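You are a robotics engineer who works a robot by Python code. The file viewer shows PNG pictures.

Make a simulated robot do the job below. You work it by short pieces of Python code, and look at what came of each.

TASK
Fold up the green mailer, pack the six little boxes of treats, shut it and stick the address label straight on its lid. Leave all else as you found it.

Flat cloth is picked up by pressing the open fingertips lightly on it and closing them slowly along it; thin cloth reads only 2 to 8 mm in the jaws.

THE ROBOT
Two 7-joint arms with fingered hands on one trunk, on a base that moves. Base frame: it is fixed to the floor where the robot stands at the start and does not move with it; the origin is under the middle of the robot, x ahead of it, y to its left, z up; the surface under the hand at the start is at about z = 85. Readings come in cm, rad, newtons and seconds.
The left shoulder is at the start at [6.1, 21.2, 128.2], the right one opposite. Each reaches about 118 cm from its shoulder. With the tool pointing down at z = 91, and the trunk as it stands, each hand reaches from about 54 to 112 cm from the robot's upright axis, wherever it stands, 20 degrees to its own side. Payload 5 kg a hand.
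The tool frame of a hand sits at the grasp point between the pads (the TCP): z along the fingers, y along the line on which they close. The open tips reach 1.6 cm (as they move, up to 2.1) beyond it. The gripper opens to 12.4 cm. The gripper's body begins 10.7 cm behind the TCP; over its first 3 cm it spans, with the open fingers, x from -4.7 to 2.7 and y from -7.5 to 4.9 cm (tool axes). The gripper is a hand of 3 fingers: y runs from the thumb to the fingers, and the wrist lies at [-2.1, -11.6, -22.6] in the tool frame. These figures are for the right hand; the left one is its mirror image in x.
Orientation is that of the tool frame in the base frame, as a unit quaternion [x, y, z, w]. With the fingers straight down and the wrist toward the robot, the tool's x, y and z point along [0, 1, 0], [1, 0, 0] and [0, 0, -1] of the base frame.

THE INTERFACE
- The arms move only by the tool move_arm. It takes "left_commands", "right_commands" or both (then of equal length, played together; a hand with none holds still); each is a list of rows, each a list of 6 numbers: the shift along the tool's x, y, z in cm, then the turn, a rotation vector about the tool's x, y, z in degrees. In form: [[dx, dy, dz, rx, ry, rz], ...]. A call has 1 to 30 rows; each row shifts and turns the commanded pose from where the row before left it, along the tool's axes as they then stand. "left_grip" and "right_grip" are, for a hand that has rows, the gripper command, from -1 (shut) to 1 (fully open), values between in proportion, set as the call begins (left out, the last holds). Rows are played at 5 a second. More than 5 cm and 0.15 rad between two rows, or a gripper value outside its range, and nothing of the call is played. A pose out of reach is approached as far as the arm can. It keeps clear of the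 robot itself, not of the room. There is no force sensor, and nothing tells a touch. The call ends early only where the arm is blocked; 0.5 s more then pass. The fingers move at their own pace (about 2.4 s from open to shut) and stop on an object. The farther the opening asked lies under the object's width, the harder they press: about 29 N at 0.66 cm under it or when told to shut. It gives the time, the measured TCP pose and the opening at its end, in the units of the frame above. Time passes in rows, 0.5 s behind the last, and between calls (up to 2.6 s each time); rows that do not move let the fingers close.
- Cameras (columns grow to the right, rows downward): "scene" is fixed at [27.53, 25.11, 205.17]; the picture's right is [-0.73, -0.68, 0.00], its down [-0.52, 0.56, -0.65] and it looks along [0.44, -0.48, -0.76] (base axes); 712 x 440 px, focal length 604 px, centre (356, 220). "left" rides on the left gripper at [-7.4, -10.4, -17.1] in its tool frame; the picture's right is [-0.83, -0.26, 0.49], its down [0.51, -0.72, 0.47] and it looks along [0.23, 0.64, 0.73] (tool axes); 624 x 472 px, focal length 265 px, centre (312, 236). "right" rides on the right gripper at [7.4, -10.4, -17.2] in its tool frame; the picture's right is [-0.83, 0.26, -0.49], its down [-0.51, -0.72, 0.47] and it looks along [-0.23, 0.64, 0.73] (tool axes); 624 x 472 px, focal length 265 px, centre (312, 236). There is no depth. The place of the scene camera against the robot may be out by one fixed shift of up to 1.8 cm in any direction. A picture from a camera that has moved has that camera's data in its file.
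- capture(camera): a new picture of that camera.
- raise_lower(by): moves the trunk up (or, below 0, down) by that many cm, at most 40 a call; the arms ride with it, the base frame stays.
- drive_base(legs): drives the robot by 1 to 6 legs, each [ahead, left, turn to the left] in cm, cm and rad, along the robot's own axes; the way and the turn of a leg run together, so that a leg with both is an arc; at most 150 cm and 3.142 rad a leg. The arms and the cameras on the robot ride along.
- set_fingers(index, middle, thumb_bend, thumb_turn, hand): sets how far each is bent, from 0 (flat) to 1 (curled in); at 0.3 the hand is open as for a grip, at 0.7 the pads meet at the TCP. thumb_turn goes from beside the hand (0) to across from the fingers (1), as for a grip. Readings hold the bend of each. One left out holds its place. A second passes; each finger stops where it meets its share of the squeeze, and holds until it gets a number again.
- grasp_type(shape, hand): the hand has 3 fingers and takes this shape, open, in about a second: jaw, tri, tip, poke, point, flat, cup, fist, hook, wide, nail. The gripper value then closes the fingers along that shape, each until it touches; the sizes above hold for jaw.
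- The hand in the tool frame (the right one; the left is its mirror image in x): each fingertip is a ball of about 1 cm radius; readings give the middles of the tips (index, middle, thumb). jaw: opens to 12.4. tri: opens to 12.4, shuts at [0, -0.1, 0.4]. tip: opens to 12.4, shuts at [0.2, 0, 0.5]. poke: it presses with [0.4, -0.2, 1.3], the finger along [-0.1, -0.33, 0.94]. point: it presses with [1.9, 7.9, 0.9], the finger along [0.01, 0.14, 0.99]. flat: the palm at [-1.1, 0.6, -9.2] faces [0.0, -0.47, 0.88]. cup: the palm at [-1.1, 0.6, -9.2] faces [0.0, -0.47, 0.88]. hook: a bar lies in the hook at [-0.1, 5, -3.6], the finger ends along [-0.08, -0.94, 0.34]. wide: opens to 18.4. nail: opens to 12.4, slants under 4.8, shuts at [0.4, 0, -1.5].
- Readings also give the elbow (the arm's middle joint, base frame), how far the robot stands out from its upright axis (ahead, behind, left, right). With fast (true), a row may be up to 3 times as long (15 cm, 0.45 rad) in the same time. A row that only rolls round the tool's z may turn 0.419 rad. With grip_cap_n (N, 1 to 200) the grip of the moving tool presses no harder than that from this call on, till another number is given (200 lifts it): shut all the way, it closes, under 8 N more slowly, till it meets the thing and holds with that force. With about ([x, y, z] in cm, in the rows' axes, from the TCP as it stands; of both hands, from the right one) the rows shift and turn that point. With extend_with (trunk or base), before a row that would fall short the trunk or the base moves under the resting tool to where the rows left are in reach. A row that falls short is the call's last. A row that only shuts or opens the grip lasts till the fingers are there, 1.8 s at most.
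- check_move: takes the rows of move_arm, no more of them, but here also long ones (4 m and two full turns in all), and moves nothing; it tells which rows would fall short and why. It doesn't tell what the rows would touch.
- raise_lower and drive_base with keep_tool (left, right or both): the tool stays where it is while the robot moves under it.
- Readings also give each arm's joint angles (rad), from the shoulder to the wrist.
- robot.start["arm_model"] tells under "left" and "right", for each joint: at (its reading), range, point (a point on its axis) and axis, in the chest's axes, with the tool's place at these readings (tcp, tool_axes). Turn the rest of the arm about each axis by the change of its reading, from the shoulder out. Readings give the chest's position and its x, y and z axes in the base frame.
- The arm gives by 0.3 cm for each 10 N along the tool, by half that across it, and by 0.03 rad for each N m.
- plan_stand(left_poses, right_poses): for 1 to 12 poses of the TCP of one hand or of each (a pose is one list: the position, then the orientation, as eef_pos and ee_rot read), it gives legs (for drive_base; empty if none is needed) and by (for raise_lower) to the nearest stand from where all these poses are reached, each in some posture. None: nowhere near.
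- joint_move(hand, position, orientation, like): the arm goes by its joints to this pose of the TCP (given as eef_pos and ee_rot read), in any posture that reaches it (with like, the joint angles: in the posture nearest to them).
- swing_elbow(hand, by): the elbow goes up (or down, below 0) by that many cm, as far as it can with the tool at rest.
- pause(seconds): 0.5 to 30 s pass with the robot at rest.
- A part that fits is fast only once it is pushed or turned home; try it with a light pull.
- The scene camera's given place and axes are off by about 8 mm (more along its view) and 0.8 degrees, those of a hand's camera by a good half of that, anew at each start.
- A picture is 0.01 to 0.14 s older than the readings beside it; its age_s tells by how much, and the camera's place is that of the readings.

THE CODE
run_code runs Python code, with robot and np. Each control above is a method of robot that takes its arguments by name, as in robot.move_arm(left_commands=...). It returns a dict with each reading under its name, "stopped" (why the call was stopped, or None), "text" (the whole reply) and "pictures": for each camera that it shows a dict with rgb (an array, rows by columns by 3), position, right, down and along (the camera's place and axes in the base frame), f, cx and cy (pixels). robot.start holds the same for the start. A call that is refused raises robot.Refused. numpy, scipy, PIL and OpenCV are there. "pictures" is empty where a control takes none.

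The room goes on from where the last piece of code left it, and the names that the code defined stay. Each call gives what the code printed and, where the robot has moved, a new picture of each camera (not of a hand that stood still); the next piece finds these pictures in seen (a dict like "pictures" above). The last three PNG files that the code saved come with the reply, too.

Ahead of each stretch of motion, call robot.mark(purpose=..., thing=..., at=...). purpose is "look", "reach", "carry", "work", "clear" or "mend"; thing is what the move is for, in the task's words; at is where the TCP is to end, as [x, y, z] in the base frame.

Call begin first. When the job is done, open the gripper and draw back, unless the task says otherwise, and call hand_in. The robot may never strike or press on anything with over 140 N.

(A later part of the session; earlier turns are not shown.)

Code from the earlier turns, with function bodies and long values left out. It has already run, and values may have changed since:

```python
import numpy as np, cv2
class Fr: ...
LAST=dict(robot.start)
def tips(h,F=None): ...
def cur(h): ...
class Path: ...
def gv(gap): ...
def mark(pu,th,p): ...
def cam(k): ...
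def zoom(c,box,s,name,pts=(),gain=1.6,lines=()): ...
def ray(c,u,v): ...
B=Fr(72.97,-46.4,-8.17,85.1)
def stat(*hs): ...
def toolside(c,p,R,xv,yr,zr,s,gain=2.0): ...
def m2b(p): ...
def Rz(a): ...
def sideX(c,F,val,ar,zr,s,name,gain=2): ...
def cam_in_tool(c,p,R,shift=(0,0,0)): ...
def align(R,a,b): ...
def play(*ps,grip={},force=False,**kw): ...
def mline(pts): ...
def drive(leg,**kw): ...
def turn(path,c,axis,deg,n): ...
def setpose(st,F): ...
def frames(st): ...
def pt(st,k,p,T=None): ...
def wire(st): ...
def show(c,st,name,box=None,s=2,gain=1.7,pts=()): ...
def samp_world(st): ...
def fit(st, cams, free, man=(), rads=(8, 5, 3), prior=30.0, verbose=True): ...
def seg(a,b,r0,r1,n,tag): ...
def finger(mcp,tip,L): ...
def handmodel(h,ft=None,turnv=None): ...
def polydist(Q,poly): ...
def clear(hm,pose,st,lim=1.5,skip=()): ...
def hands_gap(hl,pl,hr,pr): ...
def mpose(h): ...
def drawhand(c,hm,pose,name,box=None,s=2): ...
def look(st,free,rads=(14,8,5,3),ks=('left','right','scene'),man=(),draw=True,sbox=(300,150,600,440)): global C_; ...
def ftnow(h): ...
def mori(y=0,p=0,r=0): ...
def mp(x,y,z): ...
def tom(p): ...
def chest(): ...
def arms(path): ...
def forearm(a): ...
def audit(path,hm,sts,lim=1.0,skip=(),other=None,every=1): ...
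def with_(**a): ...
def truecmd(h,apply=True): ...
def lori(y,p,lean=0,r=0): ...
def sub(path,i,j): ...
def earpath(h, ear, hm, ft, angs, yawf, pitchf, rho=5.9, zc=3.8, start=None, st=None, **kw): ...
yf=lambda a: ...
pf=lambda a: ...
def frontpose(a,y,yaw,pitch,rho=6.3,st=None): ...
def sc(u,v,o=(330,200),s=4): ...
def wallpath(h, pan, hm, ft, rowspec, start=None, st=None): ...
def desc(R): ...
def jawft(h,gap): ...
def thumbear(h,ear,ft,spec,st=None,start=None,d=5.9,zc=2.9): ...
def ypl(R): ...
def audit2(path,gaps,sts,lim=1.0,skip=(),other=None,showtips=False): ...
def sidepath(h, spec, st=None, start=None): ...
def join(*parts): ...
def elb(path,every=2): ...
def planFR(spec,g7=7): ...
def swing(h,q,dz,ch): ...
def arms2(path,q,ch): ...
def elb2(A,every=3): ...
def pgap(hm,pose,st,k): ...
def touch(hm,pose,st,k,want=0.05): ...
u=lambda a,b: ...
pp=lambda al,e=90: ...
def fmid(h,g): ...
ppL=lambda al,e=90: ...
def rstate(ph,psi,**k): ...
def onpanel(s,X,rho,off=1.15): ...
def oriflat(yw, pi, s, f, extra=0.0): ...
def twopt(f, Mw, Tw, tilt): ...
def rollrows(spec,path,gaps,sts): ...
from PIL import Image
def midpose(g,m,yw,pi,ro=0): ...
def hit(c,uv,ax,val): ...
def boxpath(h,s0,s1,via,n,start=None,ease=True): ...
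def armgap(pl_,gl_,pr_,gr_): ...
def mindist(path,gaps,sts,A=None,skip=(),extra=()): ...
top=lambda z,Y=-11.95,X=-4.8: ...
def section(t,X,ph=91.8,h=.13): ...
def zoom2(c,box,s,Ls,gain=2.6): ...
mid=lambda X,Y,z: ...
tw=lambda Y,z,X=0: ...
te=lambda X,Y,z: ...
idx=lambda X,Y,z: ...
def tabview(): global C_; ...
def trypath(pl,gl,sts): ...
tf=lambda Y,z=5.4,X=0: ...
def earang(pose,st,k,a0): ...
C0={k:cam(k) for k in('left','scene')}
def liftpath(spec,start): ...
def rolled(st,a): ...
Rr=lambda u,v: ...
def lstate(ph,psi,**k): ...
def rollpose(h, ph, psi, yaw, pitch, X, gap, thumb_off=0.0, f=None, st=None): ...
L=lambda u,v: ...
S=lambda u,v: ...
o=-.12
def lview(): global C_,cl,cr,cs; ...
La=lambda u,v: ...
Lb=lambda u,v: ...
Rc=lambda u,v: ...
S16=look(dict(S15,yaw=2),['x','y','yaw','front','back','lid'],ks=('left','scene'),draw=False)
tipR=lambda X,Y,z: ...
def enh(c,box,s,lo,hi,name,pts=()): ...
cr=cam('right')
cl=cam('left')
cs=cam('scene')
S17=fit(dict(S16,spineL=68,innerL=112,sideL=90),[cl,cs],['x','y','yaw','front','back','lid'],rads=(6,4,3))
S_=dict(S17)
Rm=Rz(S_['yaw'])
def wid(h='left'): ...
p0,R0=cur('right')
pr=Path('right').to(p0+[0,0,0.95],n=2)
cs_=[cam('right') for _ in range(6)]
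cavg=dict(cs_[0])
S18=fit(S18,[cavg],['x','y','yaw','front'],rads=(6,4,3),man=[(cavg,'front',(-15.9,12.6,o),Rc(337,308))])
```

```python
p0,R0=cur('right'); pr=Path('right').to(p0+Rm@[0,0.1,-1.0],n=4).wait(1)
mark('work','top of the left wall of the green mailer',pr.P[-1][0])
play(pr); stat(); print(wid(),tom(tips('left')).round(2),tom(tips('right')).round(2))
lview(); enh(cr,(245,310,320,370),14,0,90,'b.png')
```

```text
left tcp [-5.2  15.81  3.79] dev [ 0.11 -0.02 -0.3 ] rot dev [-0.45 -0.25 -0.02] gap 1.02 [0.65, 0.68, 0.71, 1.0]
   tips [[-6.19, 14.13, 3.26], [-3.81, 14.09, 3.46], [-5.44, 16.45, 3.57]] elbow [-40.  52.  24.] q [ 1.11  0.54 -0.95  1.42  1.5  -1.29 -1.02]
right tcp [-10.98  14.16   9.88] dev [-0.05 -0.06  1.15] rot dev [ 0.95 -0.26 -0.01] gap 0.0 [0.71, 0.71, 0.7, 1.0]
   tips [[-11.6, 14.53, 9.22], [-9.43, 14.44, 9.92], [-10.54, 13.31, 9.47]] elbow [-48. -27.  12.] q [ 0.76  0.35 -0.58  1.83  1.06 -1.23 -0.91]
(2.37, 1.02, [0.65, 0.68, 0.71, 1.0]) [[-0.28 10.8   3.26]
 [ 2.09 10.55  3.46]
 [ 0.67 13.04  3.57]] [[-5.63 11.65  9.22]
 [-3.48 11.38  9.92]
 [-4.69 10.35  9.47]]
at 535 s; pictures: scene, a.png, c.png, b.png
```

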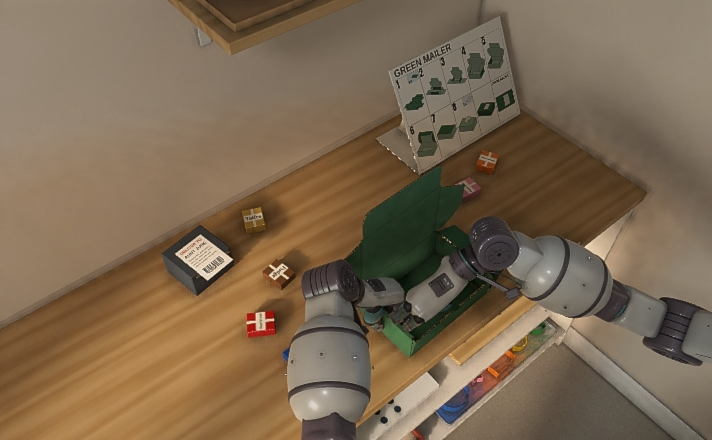

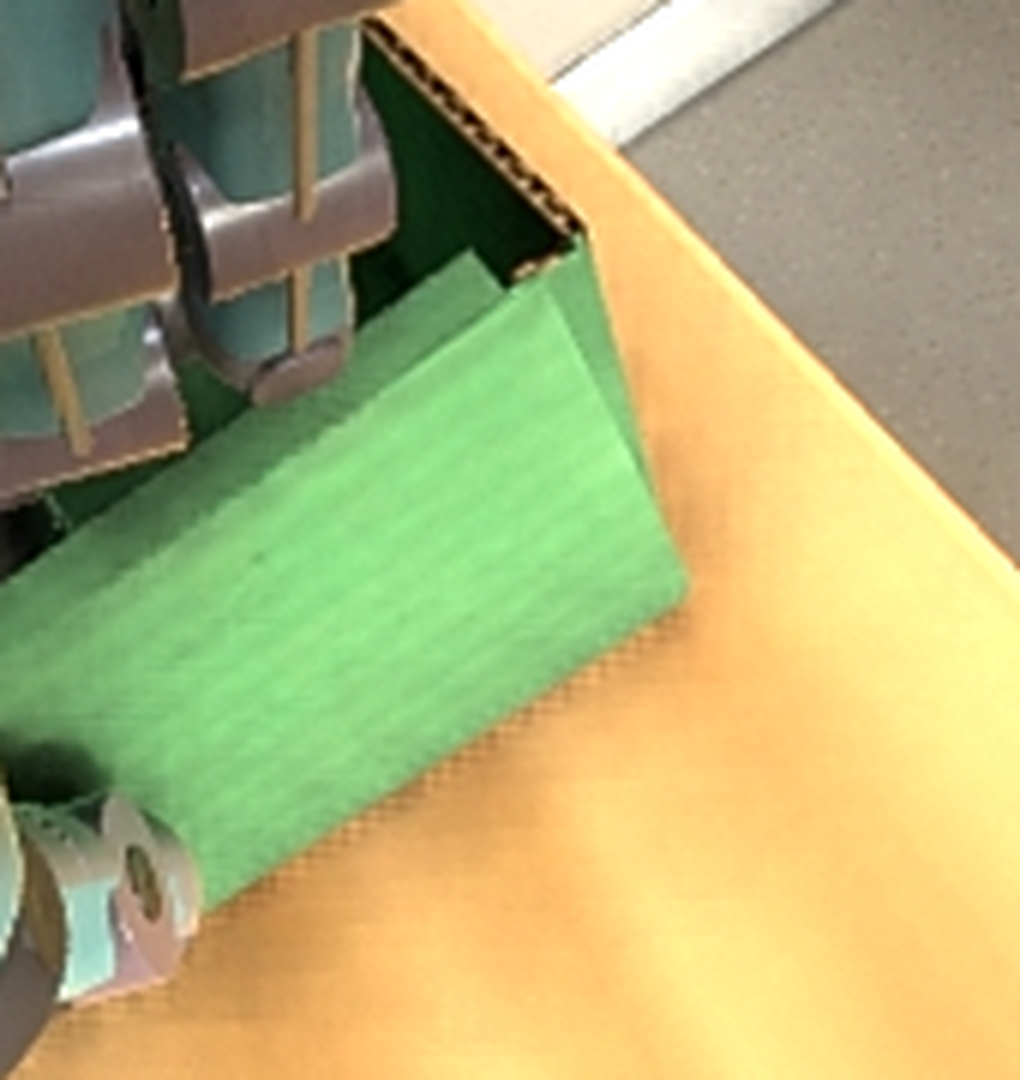

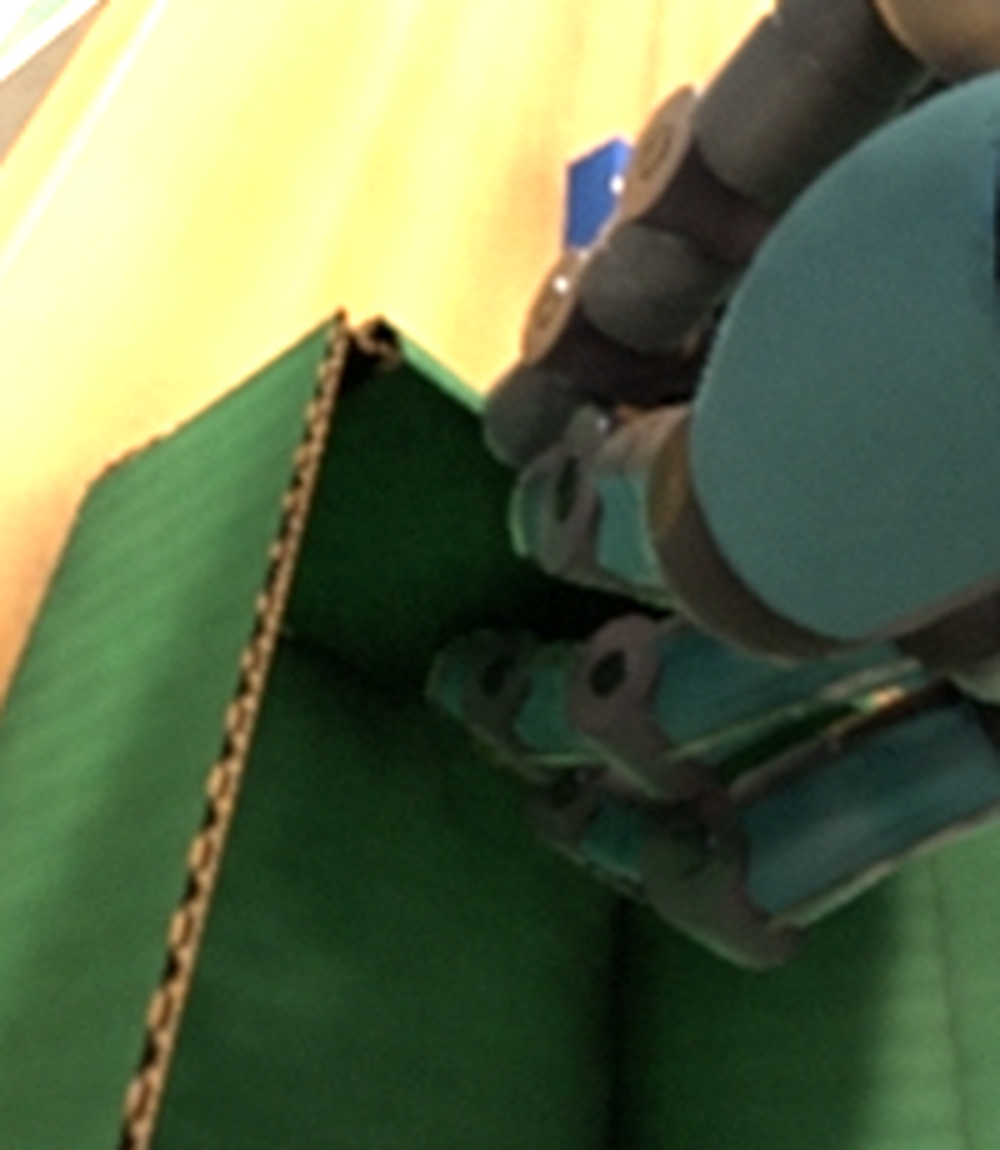

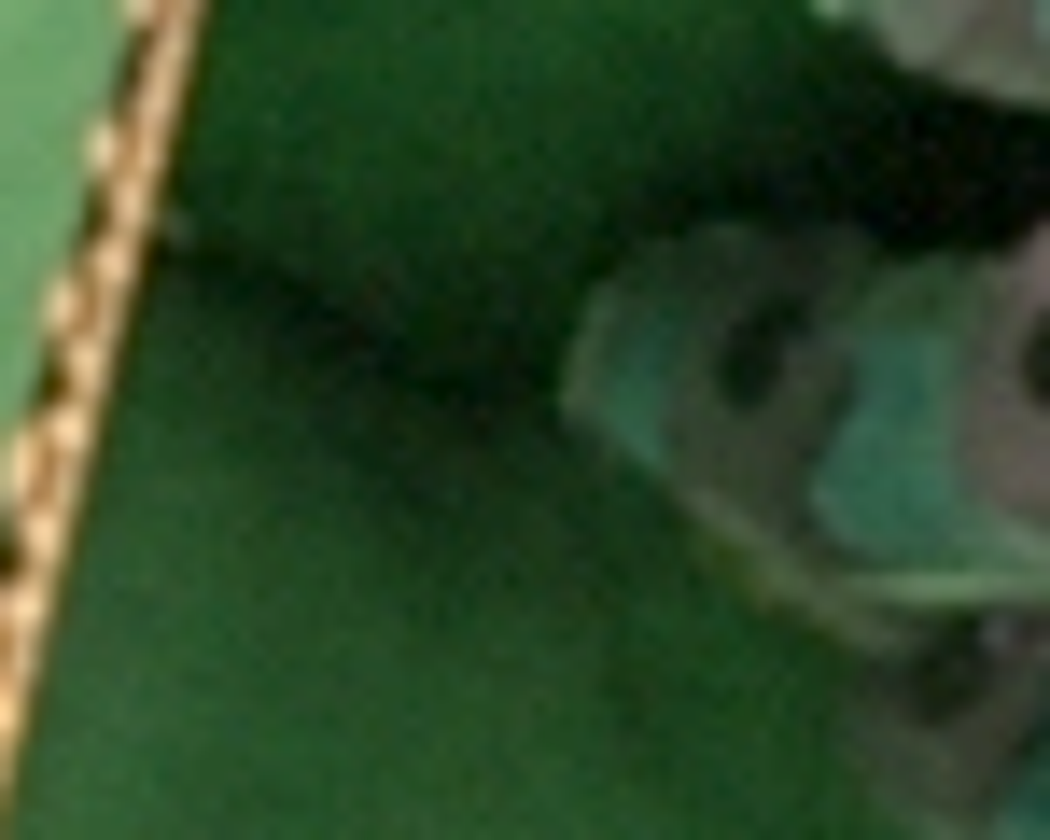

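```python
play(Path('left').wait(3),grip_cap_n=7); print(wid(),tom(tips('right')).round(2)[0]); stat()
lview(); enh(cr,(245,310,320,370),14,0,90,'b.png')
```

```text
(2.7, 1.02, [0.64, 0.67, 0.72, 1.0]) [-5.64 11.66  9.21]
left tcp [-5.39 15.74  3.86] dev [-0.08 -0.09 -0.23] rot dev [-0.33 -0.25 -0.02] gap 1.02 [0.64, 0.67, 0.72, 1.0]
   tips [[-6.35, 13.97, 3.43], [-3.89, 13.96, 3.58], [-5.72, 16.63, 3.59]] elbow [-40.  52.  24.] q [ 1.12  0.54 -0.95  1.42  1.5  -1.3  -1.01]
right tcp [-11.    14.17   9.87] dev [-0.07 -0.05  1.14] rot dev [ 0.72 -0.28 -0.05] gap 0.0 [0.71, 0.71, 0.7, 1.0]
   tips [[-11.61, 14.53, 9.21], [-9.44, 14.45, 9.91], [-10.56, 13.32, 9.46]] elbow [-48. -27.  12.] q [ 0.76  0.35 -0.58  1.83  1.06 -1.23 -0.91]
at 540 s; pictures: scene, a.png, c.png, b.png
```

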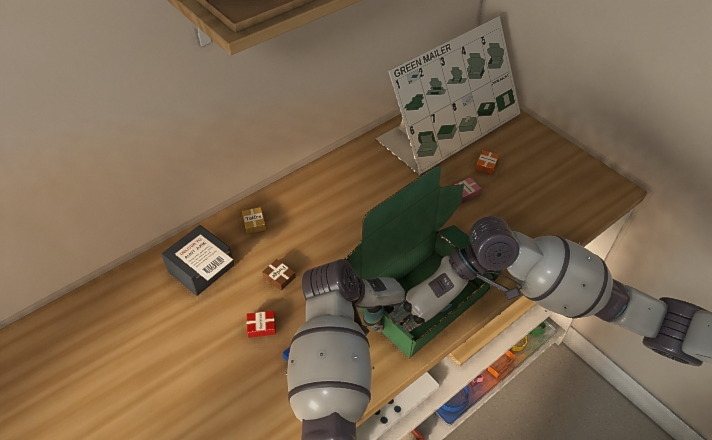

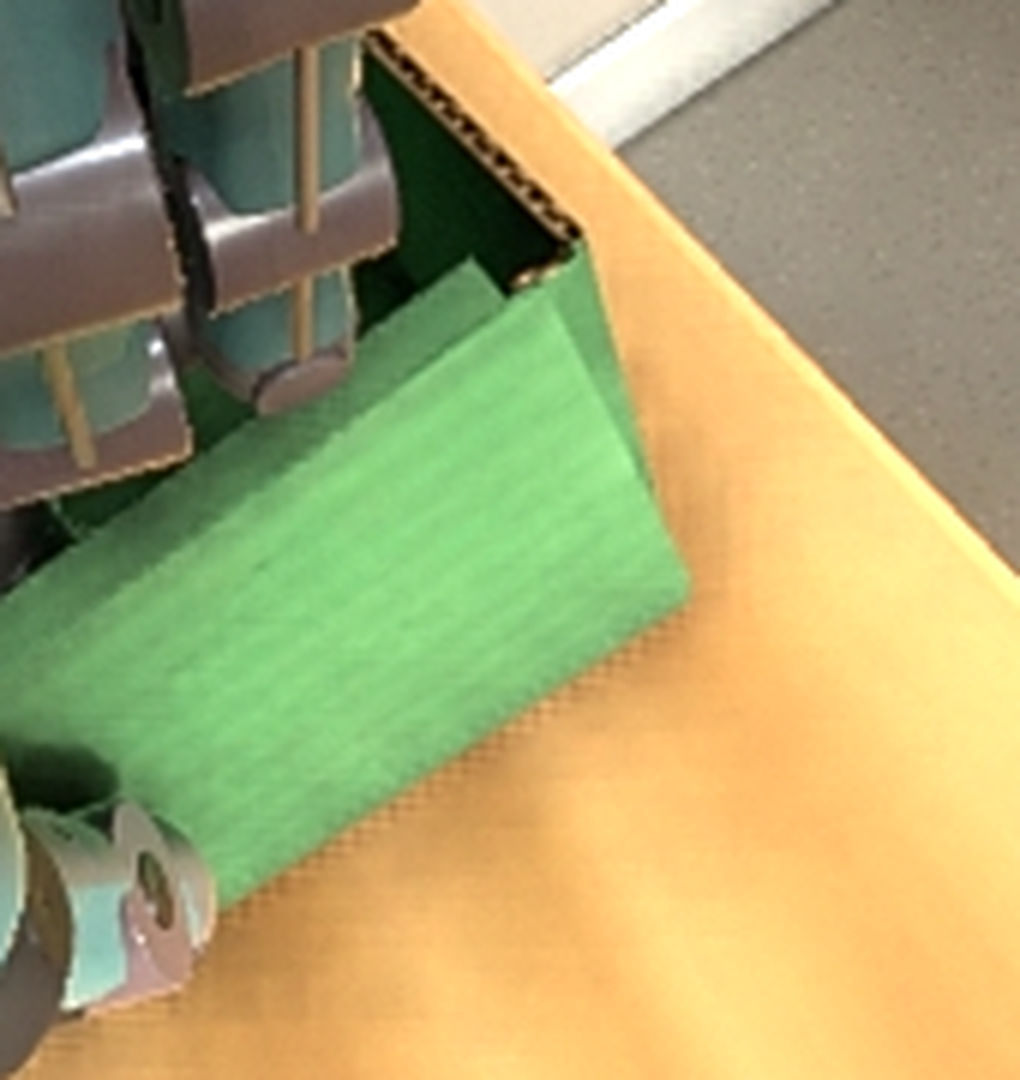

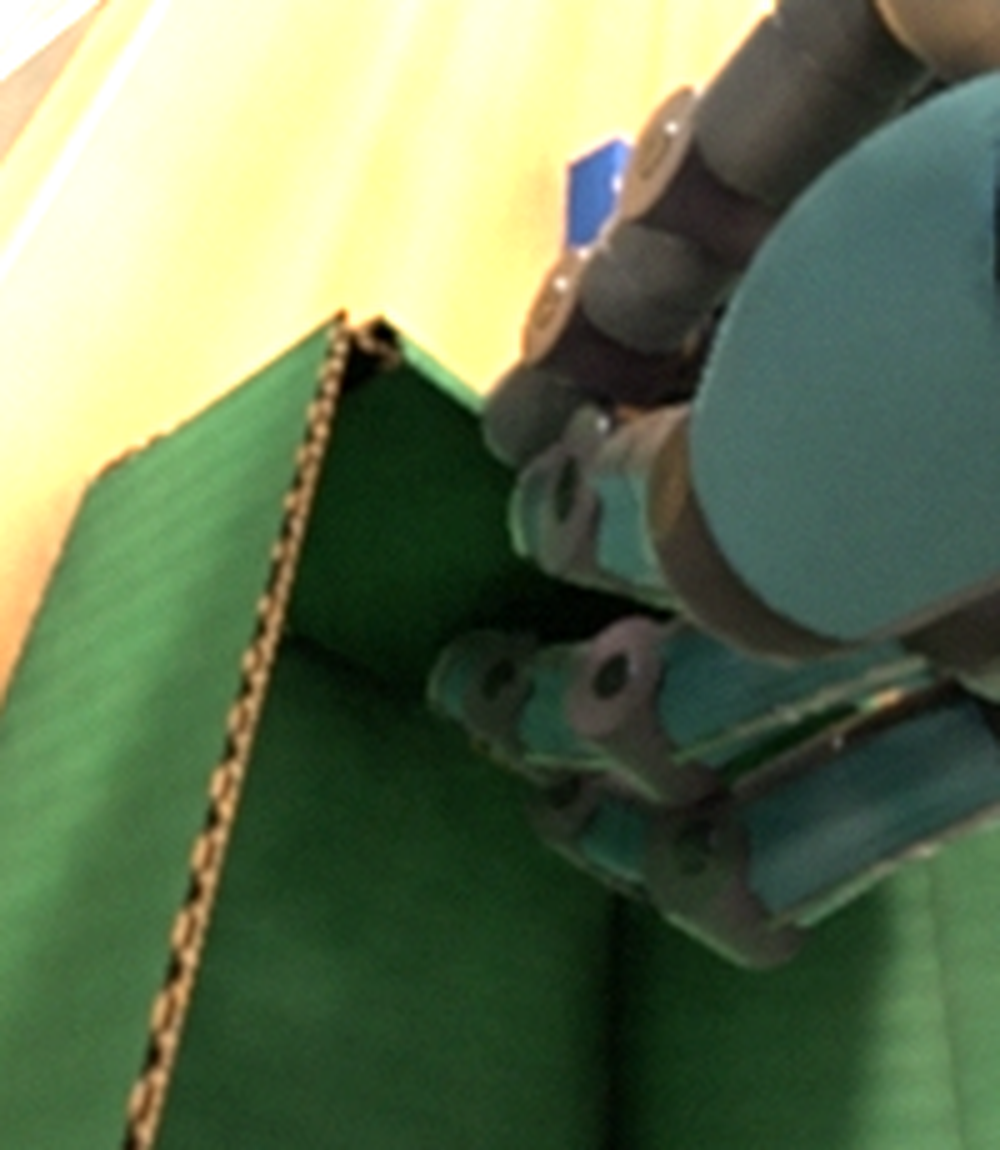

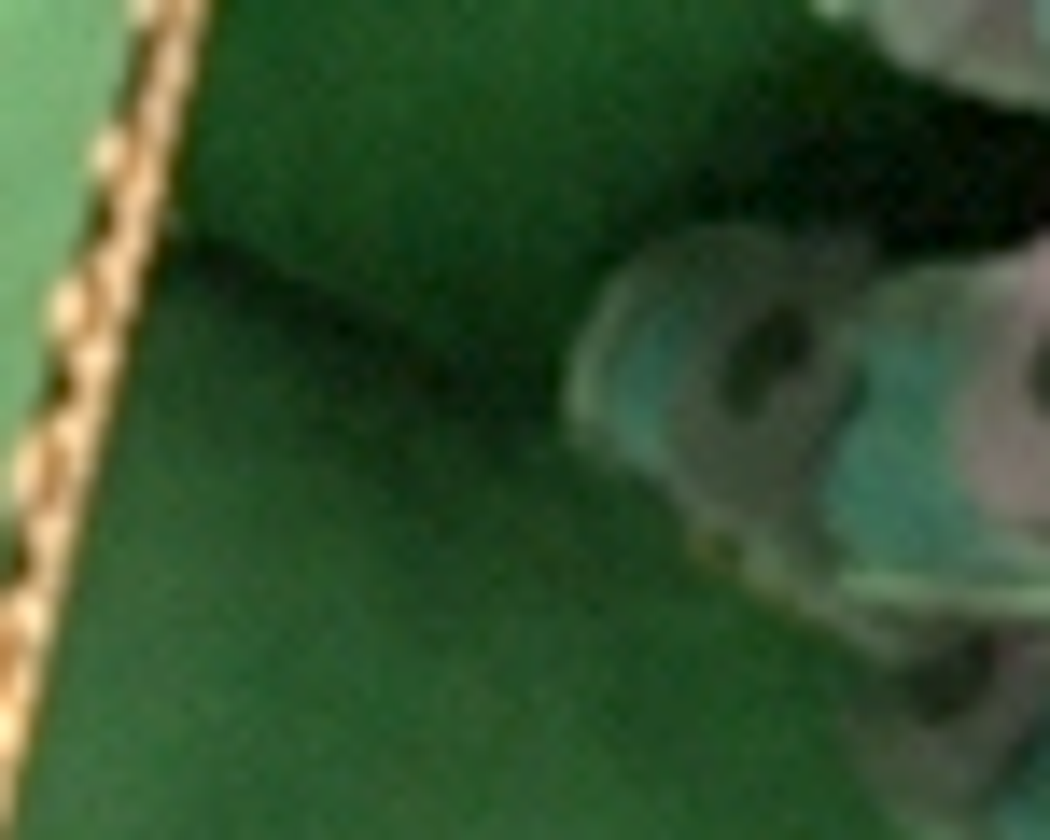

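```python
cs_=[cam('right') for _ in range(12)]; cav2=dict(cs_[0]); cav2['rgb']=np.mean([c['rgb'] for c in cs_],0)
a=enh(cavg,(285,335,320,362),28,5,75,'t1.png'); b=enh(cav2,(285,335,320,362),28,5,60,'t2.png')
im=Image.new('RGB',(980,1520)); im.paste(a,(0,0)); im.paste(b,(0,760)); im.save('a.png')
a=enh(cavg,(248,316,276,336),34,5,55,'t1.png'); b=enh(cav2,(248,316,276,336),34,5,45,'t2.png')
im=Image.new('RGB',(952,1370)); im.paste(a,(0,0)); im.paste(b,(0,690)); im.save('b.png')
enh(C0['left'],(265,355,300,410),18,0,200,'c.png')
```

```text
at 547 s; pictures: t2.png, b.png, c.png
```

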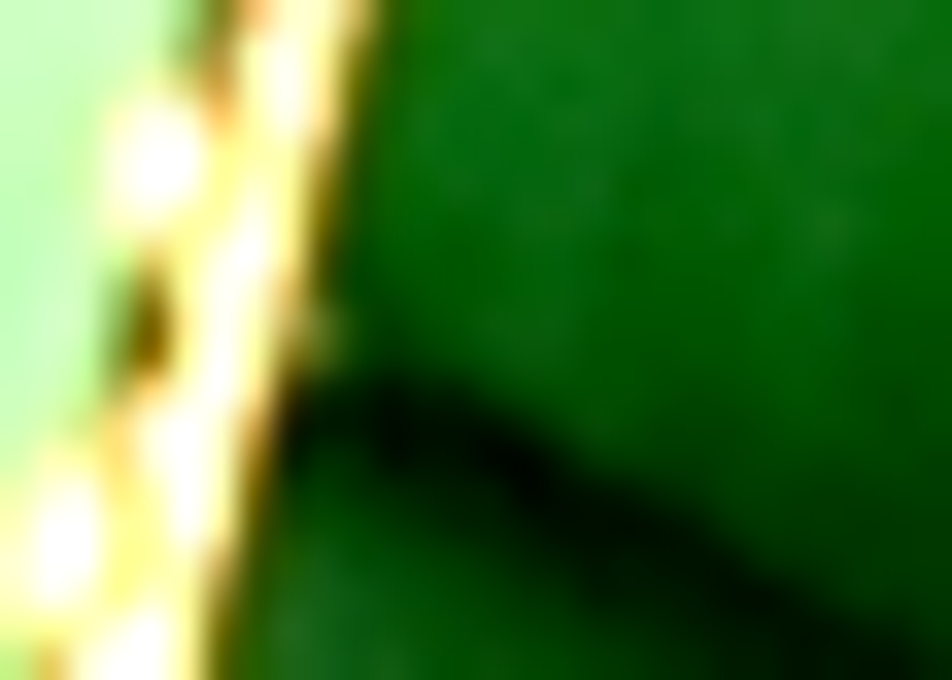

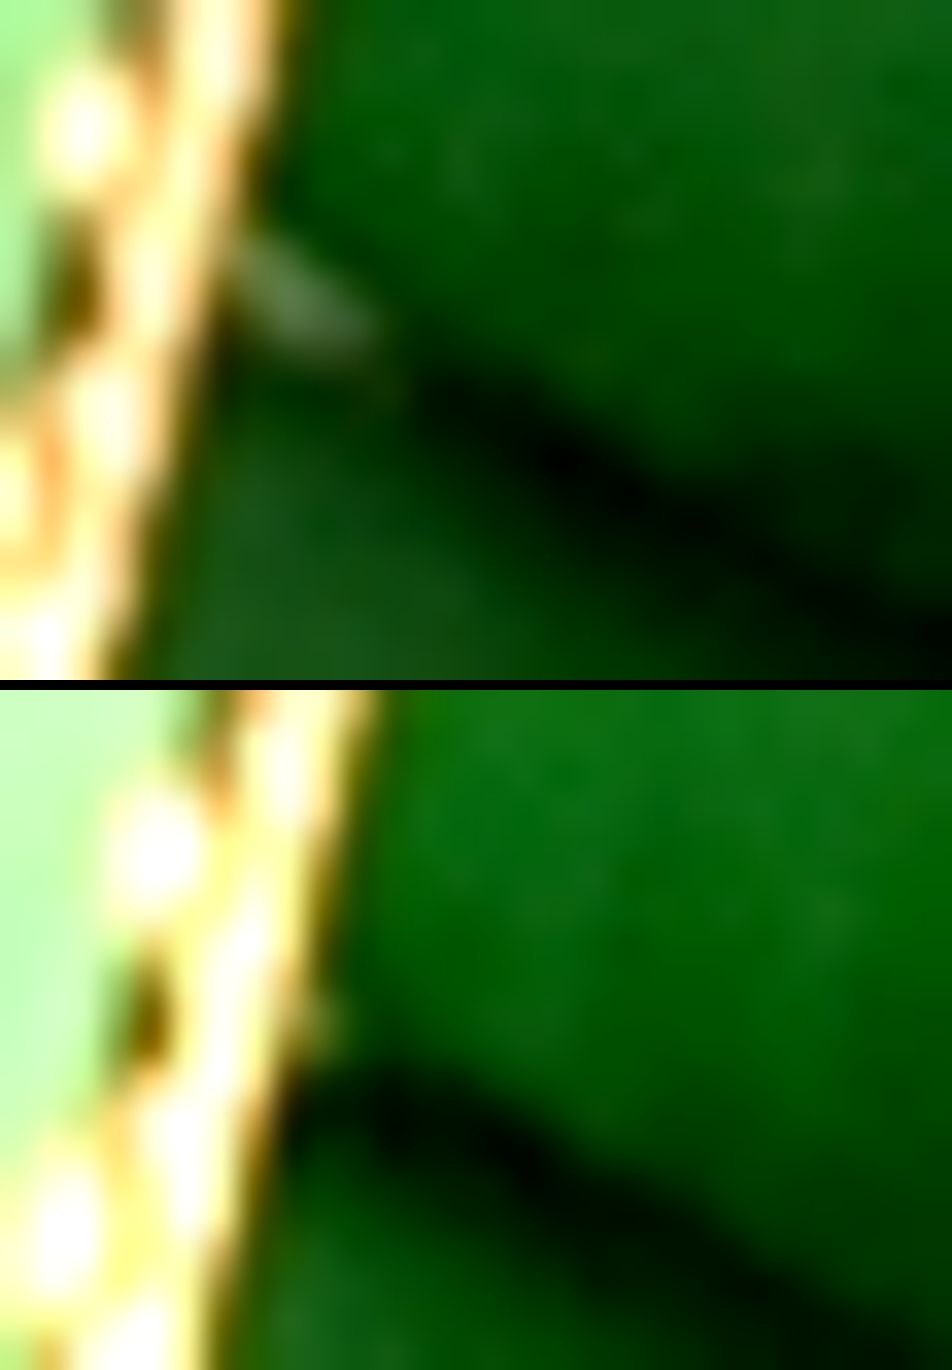

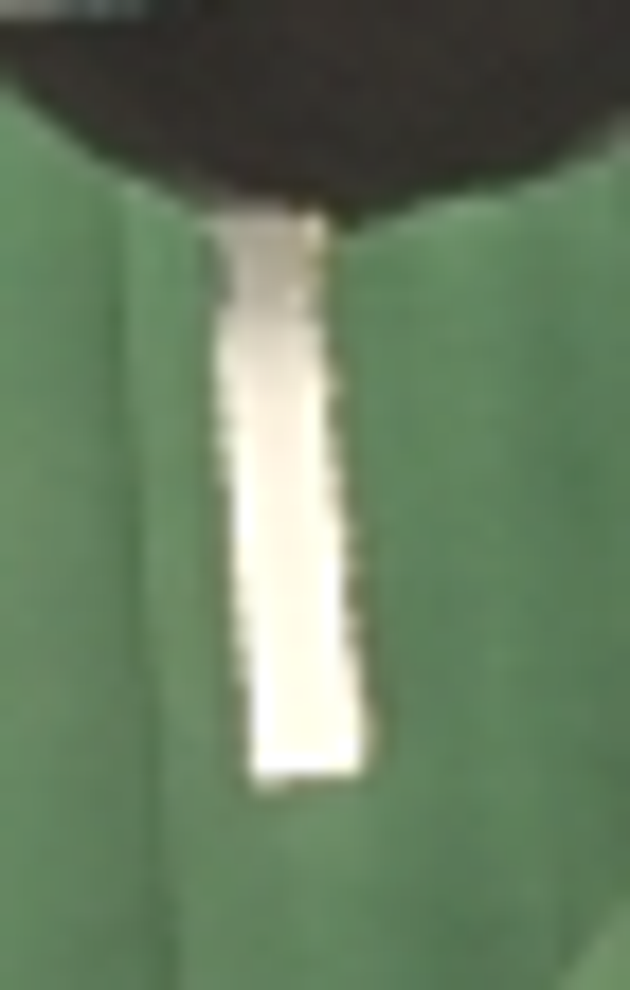

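```python
p0,R0=cur('right')
play(Path('right').to(p0+[0,0,1.15],n=2).wait(3),Path('left').wait(5),grip={'left':gv(1.13)},grip_cap_n=200); print(wid(),tom(tips('right')).round(2)[0])
c1=cam('right')
play(Path('right').to(p0+[0,0,0.15],n=4).wait(1)); print(wid(),tom(tips('right')).round(2)[0]); stat()
lview(); a=enh(c1,(245,310,320,370),12,0,90,'t1.png'); b=enh(cr,(245,310,320,370),12,0,90,'t1.png')
im=Image.new('RGB',(900,1450)); im.paste(a,(0,0)); im.paste(b,(0,730)); im.save('b.png')
lview.__name__; zoom(cl,(300,150,470,330),6,'a.png',(),1.7,()); zoom(cr,(200,200,400,430),5,'c.png',(),2.2,())
```

```text
(2.76, 1.28, [0.64, 0.66, 0.66, 1.0]) [-5.7  11.6   9.16]
(2.6, 1.07, [0.64, 0.67, 0.67, 1.0]) [-5.93 11.84  9.29]
left tcp [-5.39 15.77  3.94] dev [-0.07 -0.06 -0.15] rot dev [-0.33 -0.25  0.09] gap 1.07 [0.64, 0.67, 0.67, 1.0]
   tips [[-6.38, 14.01, 3.38], [-3.98, 14.14, 3.61], [-5.63, 16.65, 3.7]] elbow [-39.  52.  24.] q [ 1.11  0.54 -0.94  1.42  1.5  -1.3  -1.01]
right tcp [-11.2   14.15   9.82] dev [-0.27 -0.07  0.94] rot dev [ 0.81 -0.17  0.09] gap 0.0 [0.71, 0.71, 0.7, 1.0]
   tips [[-11.91, 14.69, 9.29], [-9.62, 14.64, 9.94], [-10.9, 13.44, 9.42]] elbow [-48. -27.  12.] q [ 0.76  0.35 -0.58  1.83  1.06 -1.23 -0.9 ]
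at 554 s; pictures: scene, b.png, a.png, c.png
```

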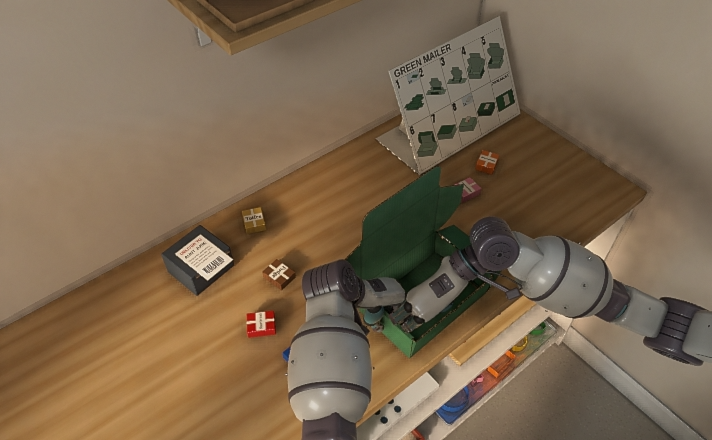

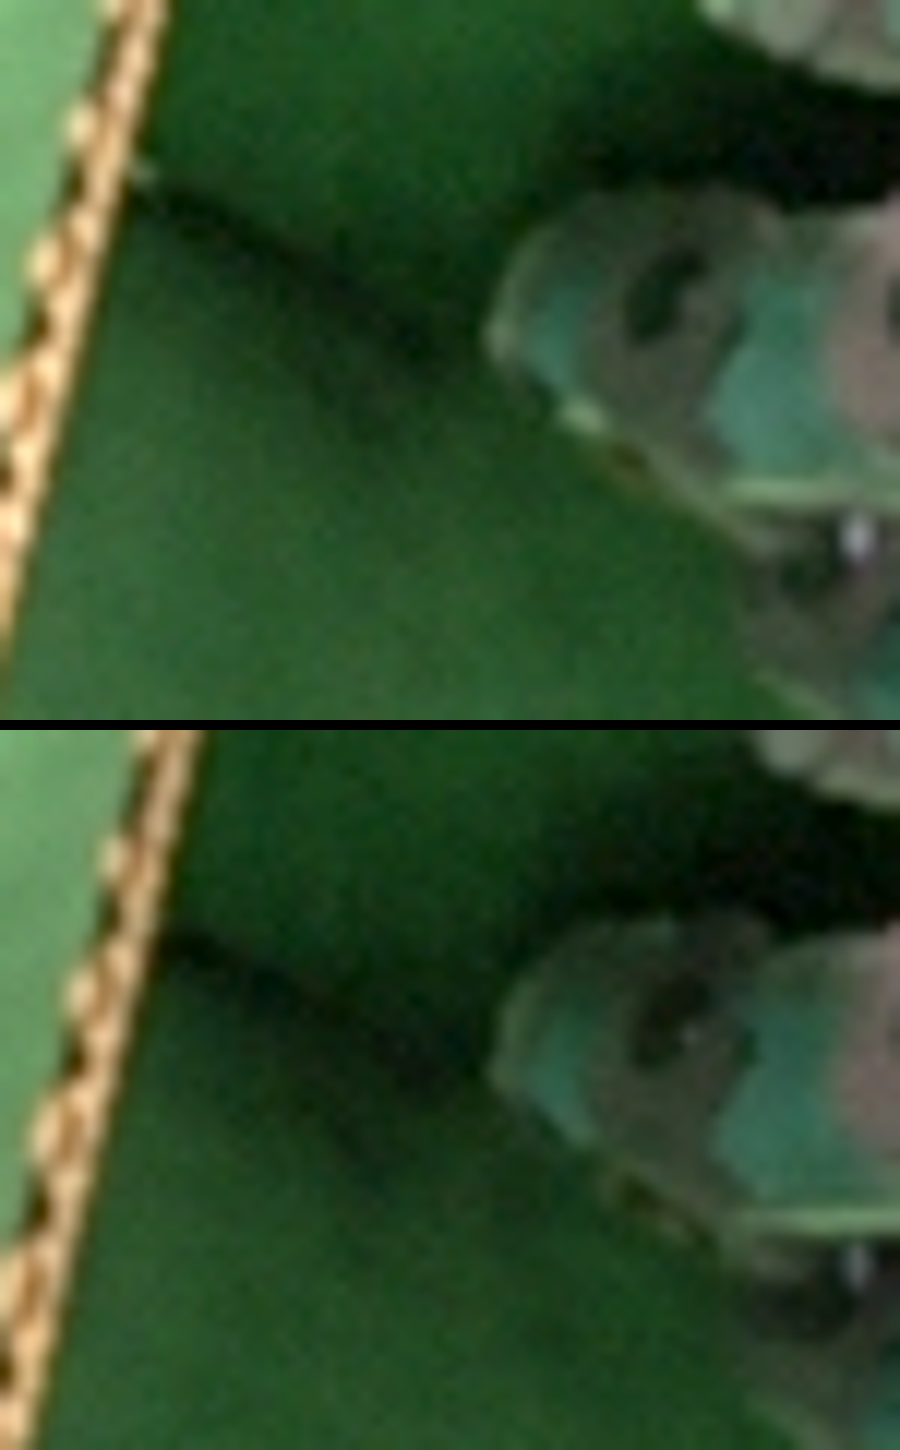

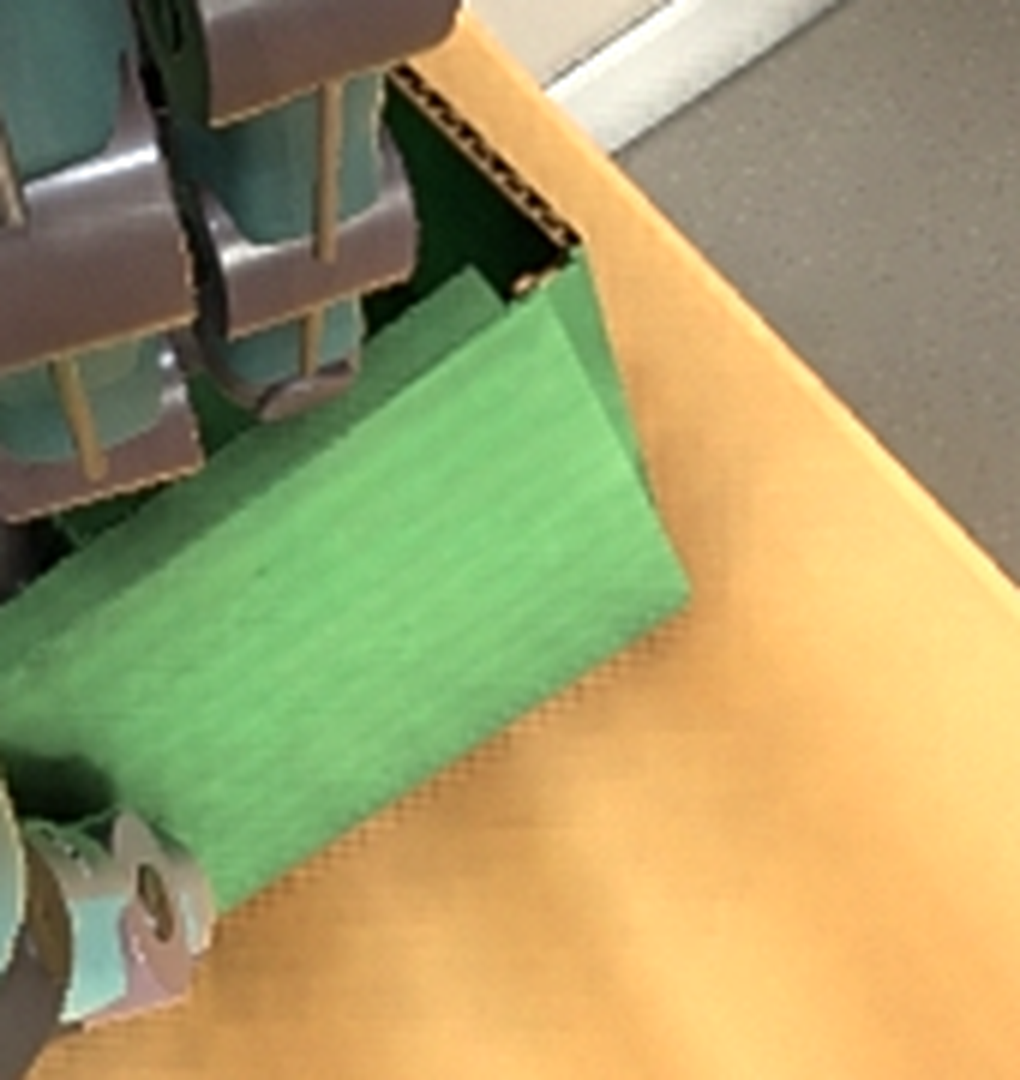

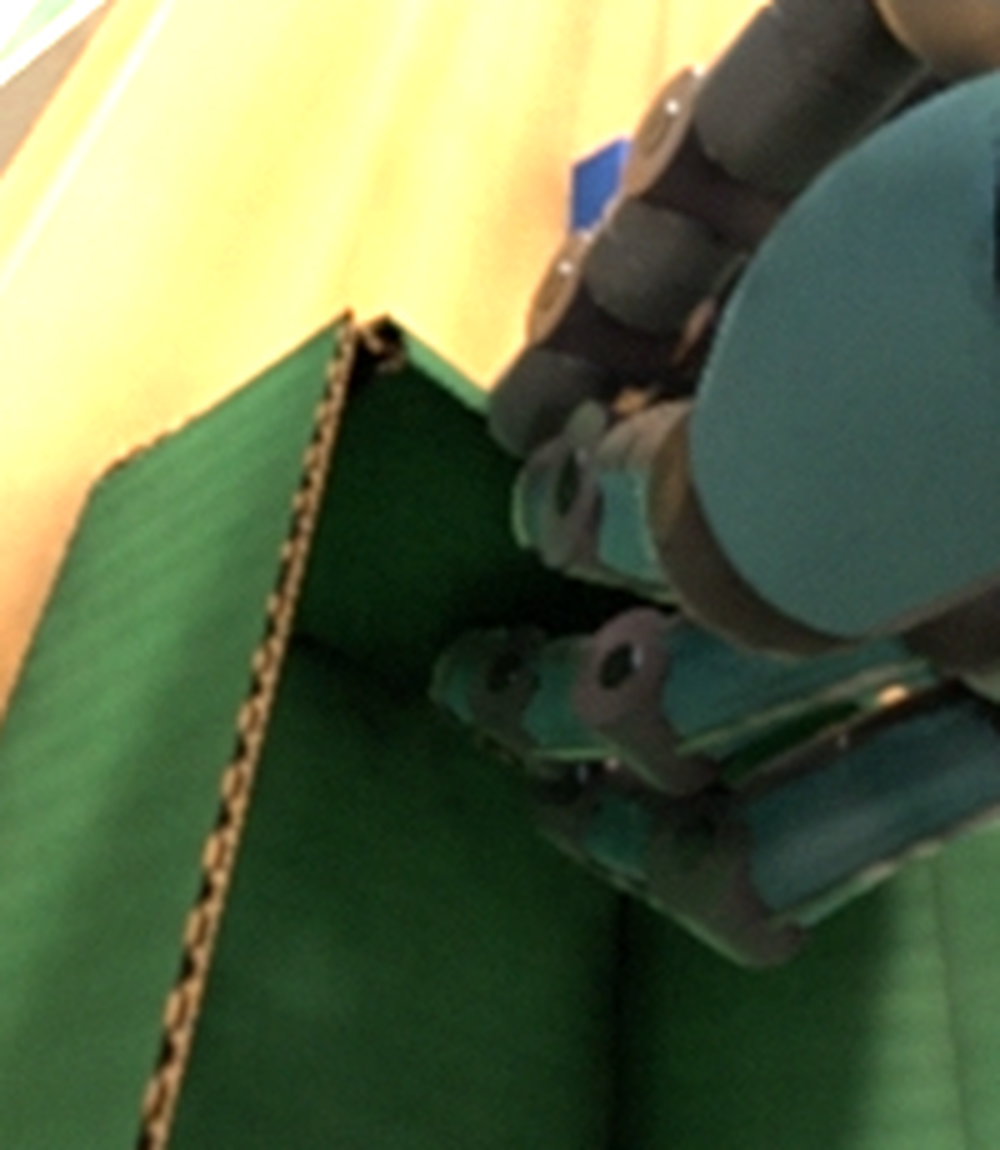

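```python
print(LAST['text']); print(list(LAST.keys()))
enh(C0['left'],(470,290,624,385),8,0,110,'a.png')
cands=[k for k,v in globals().items() if isinstance(v,dict) and ('rgb' in v or any(isinstance(x,dict) and 'rgb' in x for x in v.values()))]
print(cands)
print(robot.start.keys()); print(robot.start.get('text','')[:1500])
```

```text
clock: 553.5
left_eef_pos: [69.88, -30.02, 89.04]
left_ee_rot: [0.995, -0.095, 0.002, 0.003]
left_finger_gap: 1.07
left_shape: jaw
left_bend: [0.64, 0.67, 0.67, 1.0]
left_fingertips: [[-0.91, 1.81, 0.57], [1.48, 1.56, 0.35], [-0.29, -0.86, 0.23]]
left_joint angles: [1.115, 0.543, -0.944, 1.422, 1.501, -1.297, -1.012]
left_elbow: [41.56, 10.84, 109.09]
right_eef_pos: [63.89, -30.8, 94.92]
right_ee_rot: [0.083, 0.978, 0.094, 0.167]
right_finger_gap: 0.0
right_shape: jaw
right_bend: [0.71, 0.71, 0.7, 1.0]
right_fingertips: [[0.87, 0.42, 0.38], [-1.51, 0.49, 0.49], [-0.21, -0.78, 0.32]]
right_joint angles: [0.761, 0.354, -0.585, 1.831, 1.063, -1.229, -0.904]
right_elbow: [21.85, -66.26, 97.15]
right joints allow a turn about the tool's z of: [3.142, -3.491]
trunk travel left (down, up): [-53.2, 3.1]
robot x, y, heading: [-1.34, -26.89, -0.139]
stands out: [79.5, 26.0, 53.1, 44.7]
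chest position: [-0.32, -27.21, 135.42]
chest axes: [[0.9613, -0.1372, -0.239], [0.1414, 0.99, 0.0004], [0.2365, -0.0341, 0.971]]
['stopped', 'text', 'clock', 'left_eef_pos', 'left_ee_rot', 'left_finger_gap', 'left_shape', 'left_bend', 'left_fingertips', 'left_joint angles', 'left_elbow', 'right_eef_pos', 'right_ee_rot', 'right_finger_gap', 'right_shape', 'right_bend', 'right_fingertips', 'right_joint angles', 'right_elbow', 'trunk travel left (down, up)', 'robot x, y, heading', 'stands out', 'chest position', 'chest axes', 'pictures', 'arm_model', "left joints allow a turn about the tool's z of", "right joints allow a turn about the tool's z of", 'left hand out of reach, approached as far as the arm can', 'taken']
['seen', 'c', 'PIC', 'cl', 'cR', 'cL', 'PIC0', 'pics', 'cl_', 'cr_', 'c1', 'cl2', 'C_', 'cS', 'C0', 'cs', 'cr', 'cavg', 'cav2']
dict_keys(['stopped', 'text', 'clock', 'left_eef_pos', 'left_ee_rot', 'left_finger_gap', 'left_shape', 'left_bend', 'left_fingertips', 'left_joint angles', 'left_elbow', 'right_eef_pos', 'right_ee_rot', 'right_finger_gap', 'right_shape', 'right_bend', 'right_fingertips', 'right_joint angles', 'right_elbow', 'trunk travel left (down, up)', 'robot x, y, heading', 'stands out', 'chest position', 'chest axes', 'pictures', 'arm_model'])
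clock: 0.0
left_eef_pos: [67.53, 9.26, 105.97]
left_ee_rot: [0.708, 0.707, 0.0, 0.0]
left_finger_gap: 12.36
left_shape: jaw
left_bend: [0.3, 0.3, 0.3, 0.97]
left_fingertips: [[-0.87, 7.14, 0.4], [1.58, 7.1, 0.49], [-0.04, -7.24, 0.21]]
left_joint angles: [1.321, 0.586, -0.775, 2.133, 0.63, -1.848, 0.96]
left_elbow: [40.31, 45.55, 105.02]
right_eef_pos: [53.21, -52.61, 109.59]
right_ee_rot: [0.707, 0.707, 0.0, -0.001]
right_finger_gap: 12.34
right_shape: jaw
right_bend: [0.3, 0.3, 0.3, 0.97]
right_fingertips: [[0.93, 7.1, 0.37], [-1.57, 7.23, 0.47], [0.07, -7.16, 0.25]]
right_joint angles: [0.272, 2.56, -0.592, 2.178, 1.141, 0.075, 1.199]
right_elbow: [14.08, -49.06, 166.47]
trunk travel left (down, up): [-47.3, 9.1]
robot x, y, heading: [0.08, -0.27, 0.0]
stands out: [77.1, 26.0, 54.8, 63.6]
chest position: [4.24, -0.01, 129.08]
chest axes: [[0.9191, 0.0, -0.3939], [0.0, 1.0, 0.0], [0.3939, 0.0, 0.9191]]
at 554 s; pictures: a.png
```

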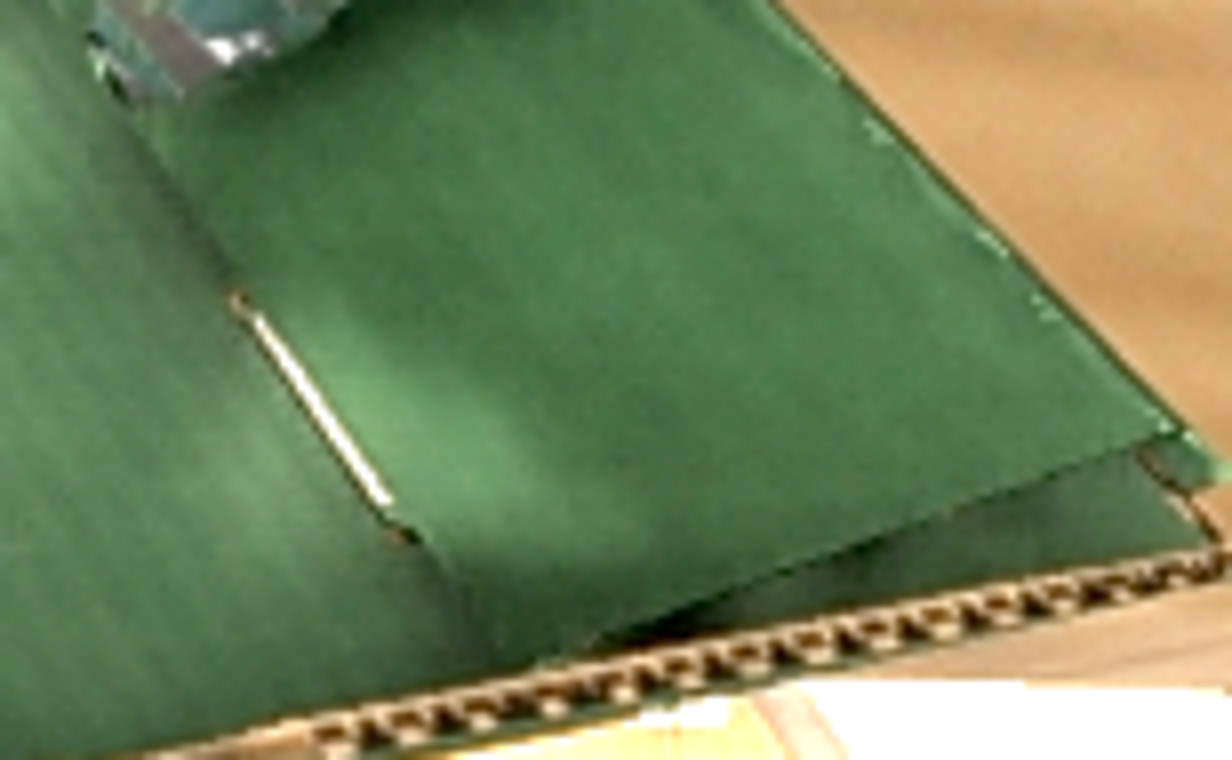

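```python
p0,R0=cur('left'); pl=Path('left').wait(1).to(p0+[0,0,3.0],n=3)
mark('clear','left wall of the green mailer',pl.P[-1][0])
play(pl,grip={'left':gv(1.7)}); print(wid(),tom(tips('right')).round(2)[0]); stat()
cs_=[cam('right') for _ in range(8)]; cav3=dict(cs_[0]); cav3['rgb']=np.mean([c['rgb'] for c in cs_],0)
enh(cav3,(250,305,345,385),12,0,70,'b.png')
```

```text
(3.68, 1.55, [0.64, 0.65, 0.65, 1.0]) [-6.02 11.69  9.05]
left tcp [-5.25 16.    7.  ] dev [ 0.07  0.16 -0.09] rot dev [-0.33 -0.36  0.09] gap 1.55 [0.64, 0.65, 0.65, 1.0]
   tips [[-6.25, 14.27, 6.48], [-3.75, 14.12, 6.54], [-5.16, 17.87, 6.52]] elbow [-39.  53.  25.] q [ 1.14  0.55 -0.93  1.46  1.51 -1.33 -0.98]
right tcp [-11.01  14.3    9.84] dev [-0.08  0.08  0.96] rot dev [ 0.83 -0.16 -0.02] gap 0.0 [0.71, 0.71, 0.7, 1.0]
   tips [[-11.98, 14.54, 9.05], [-9.37, 14.8, 10.09], [-10.74, 14.04, 9.68]] elbow [-48. -27.  12.] q [ 0.76  0.35 -0.59  1.83  1.06 -1.23 -0.9 ]
at 557 s; pictures: scene, left, b.png
```

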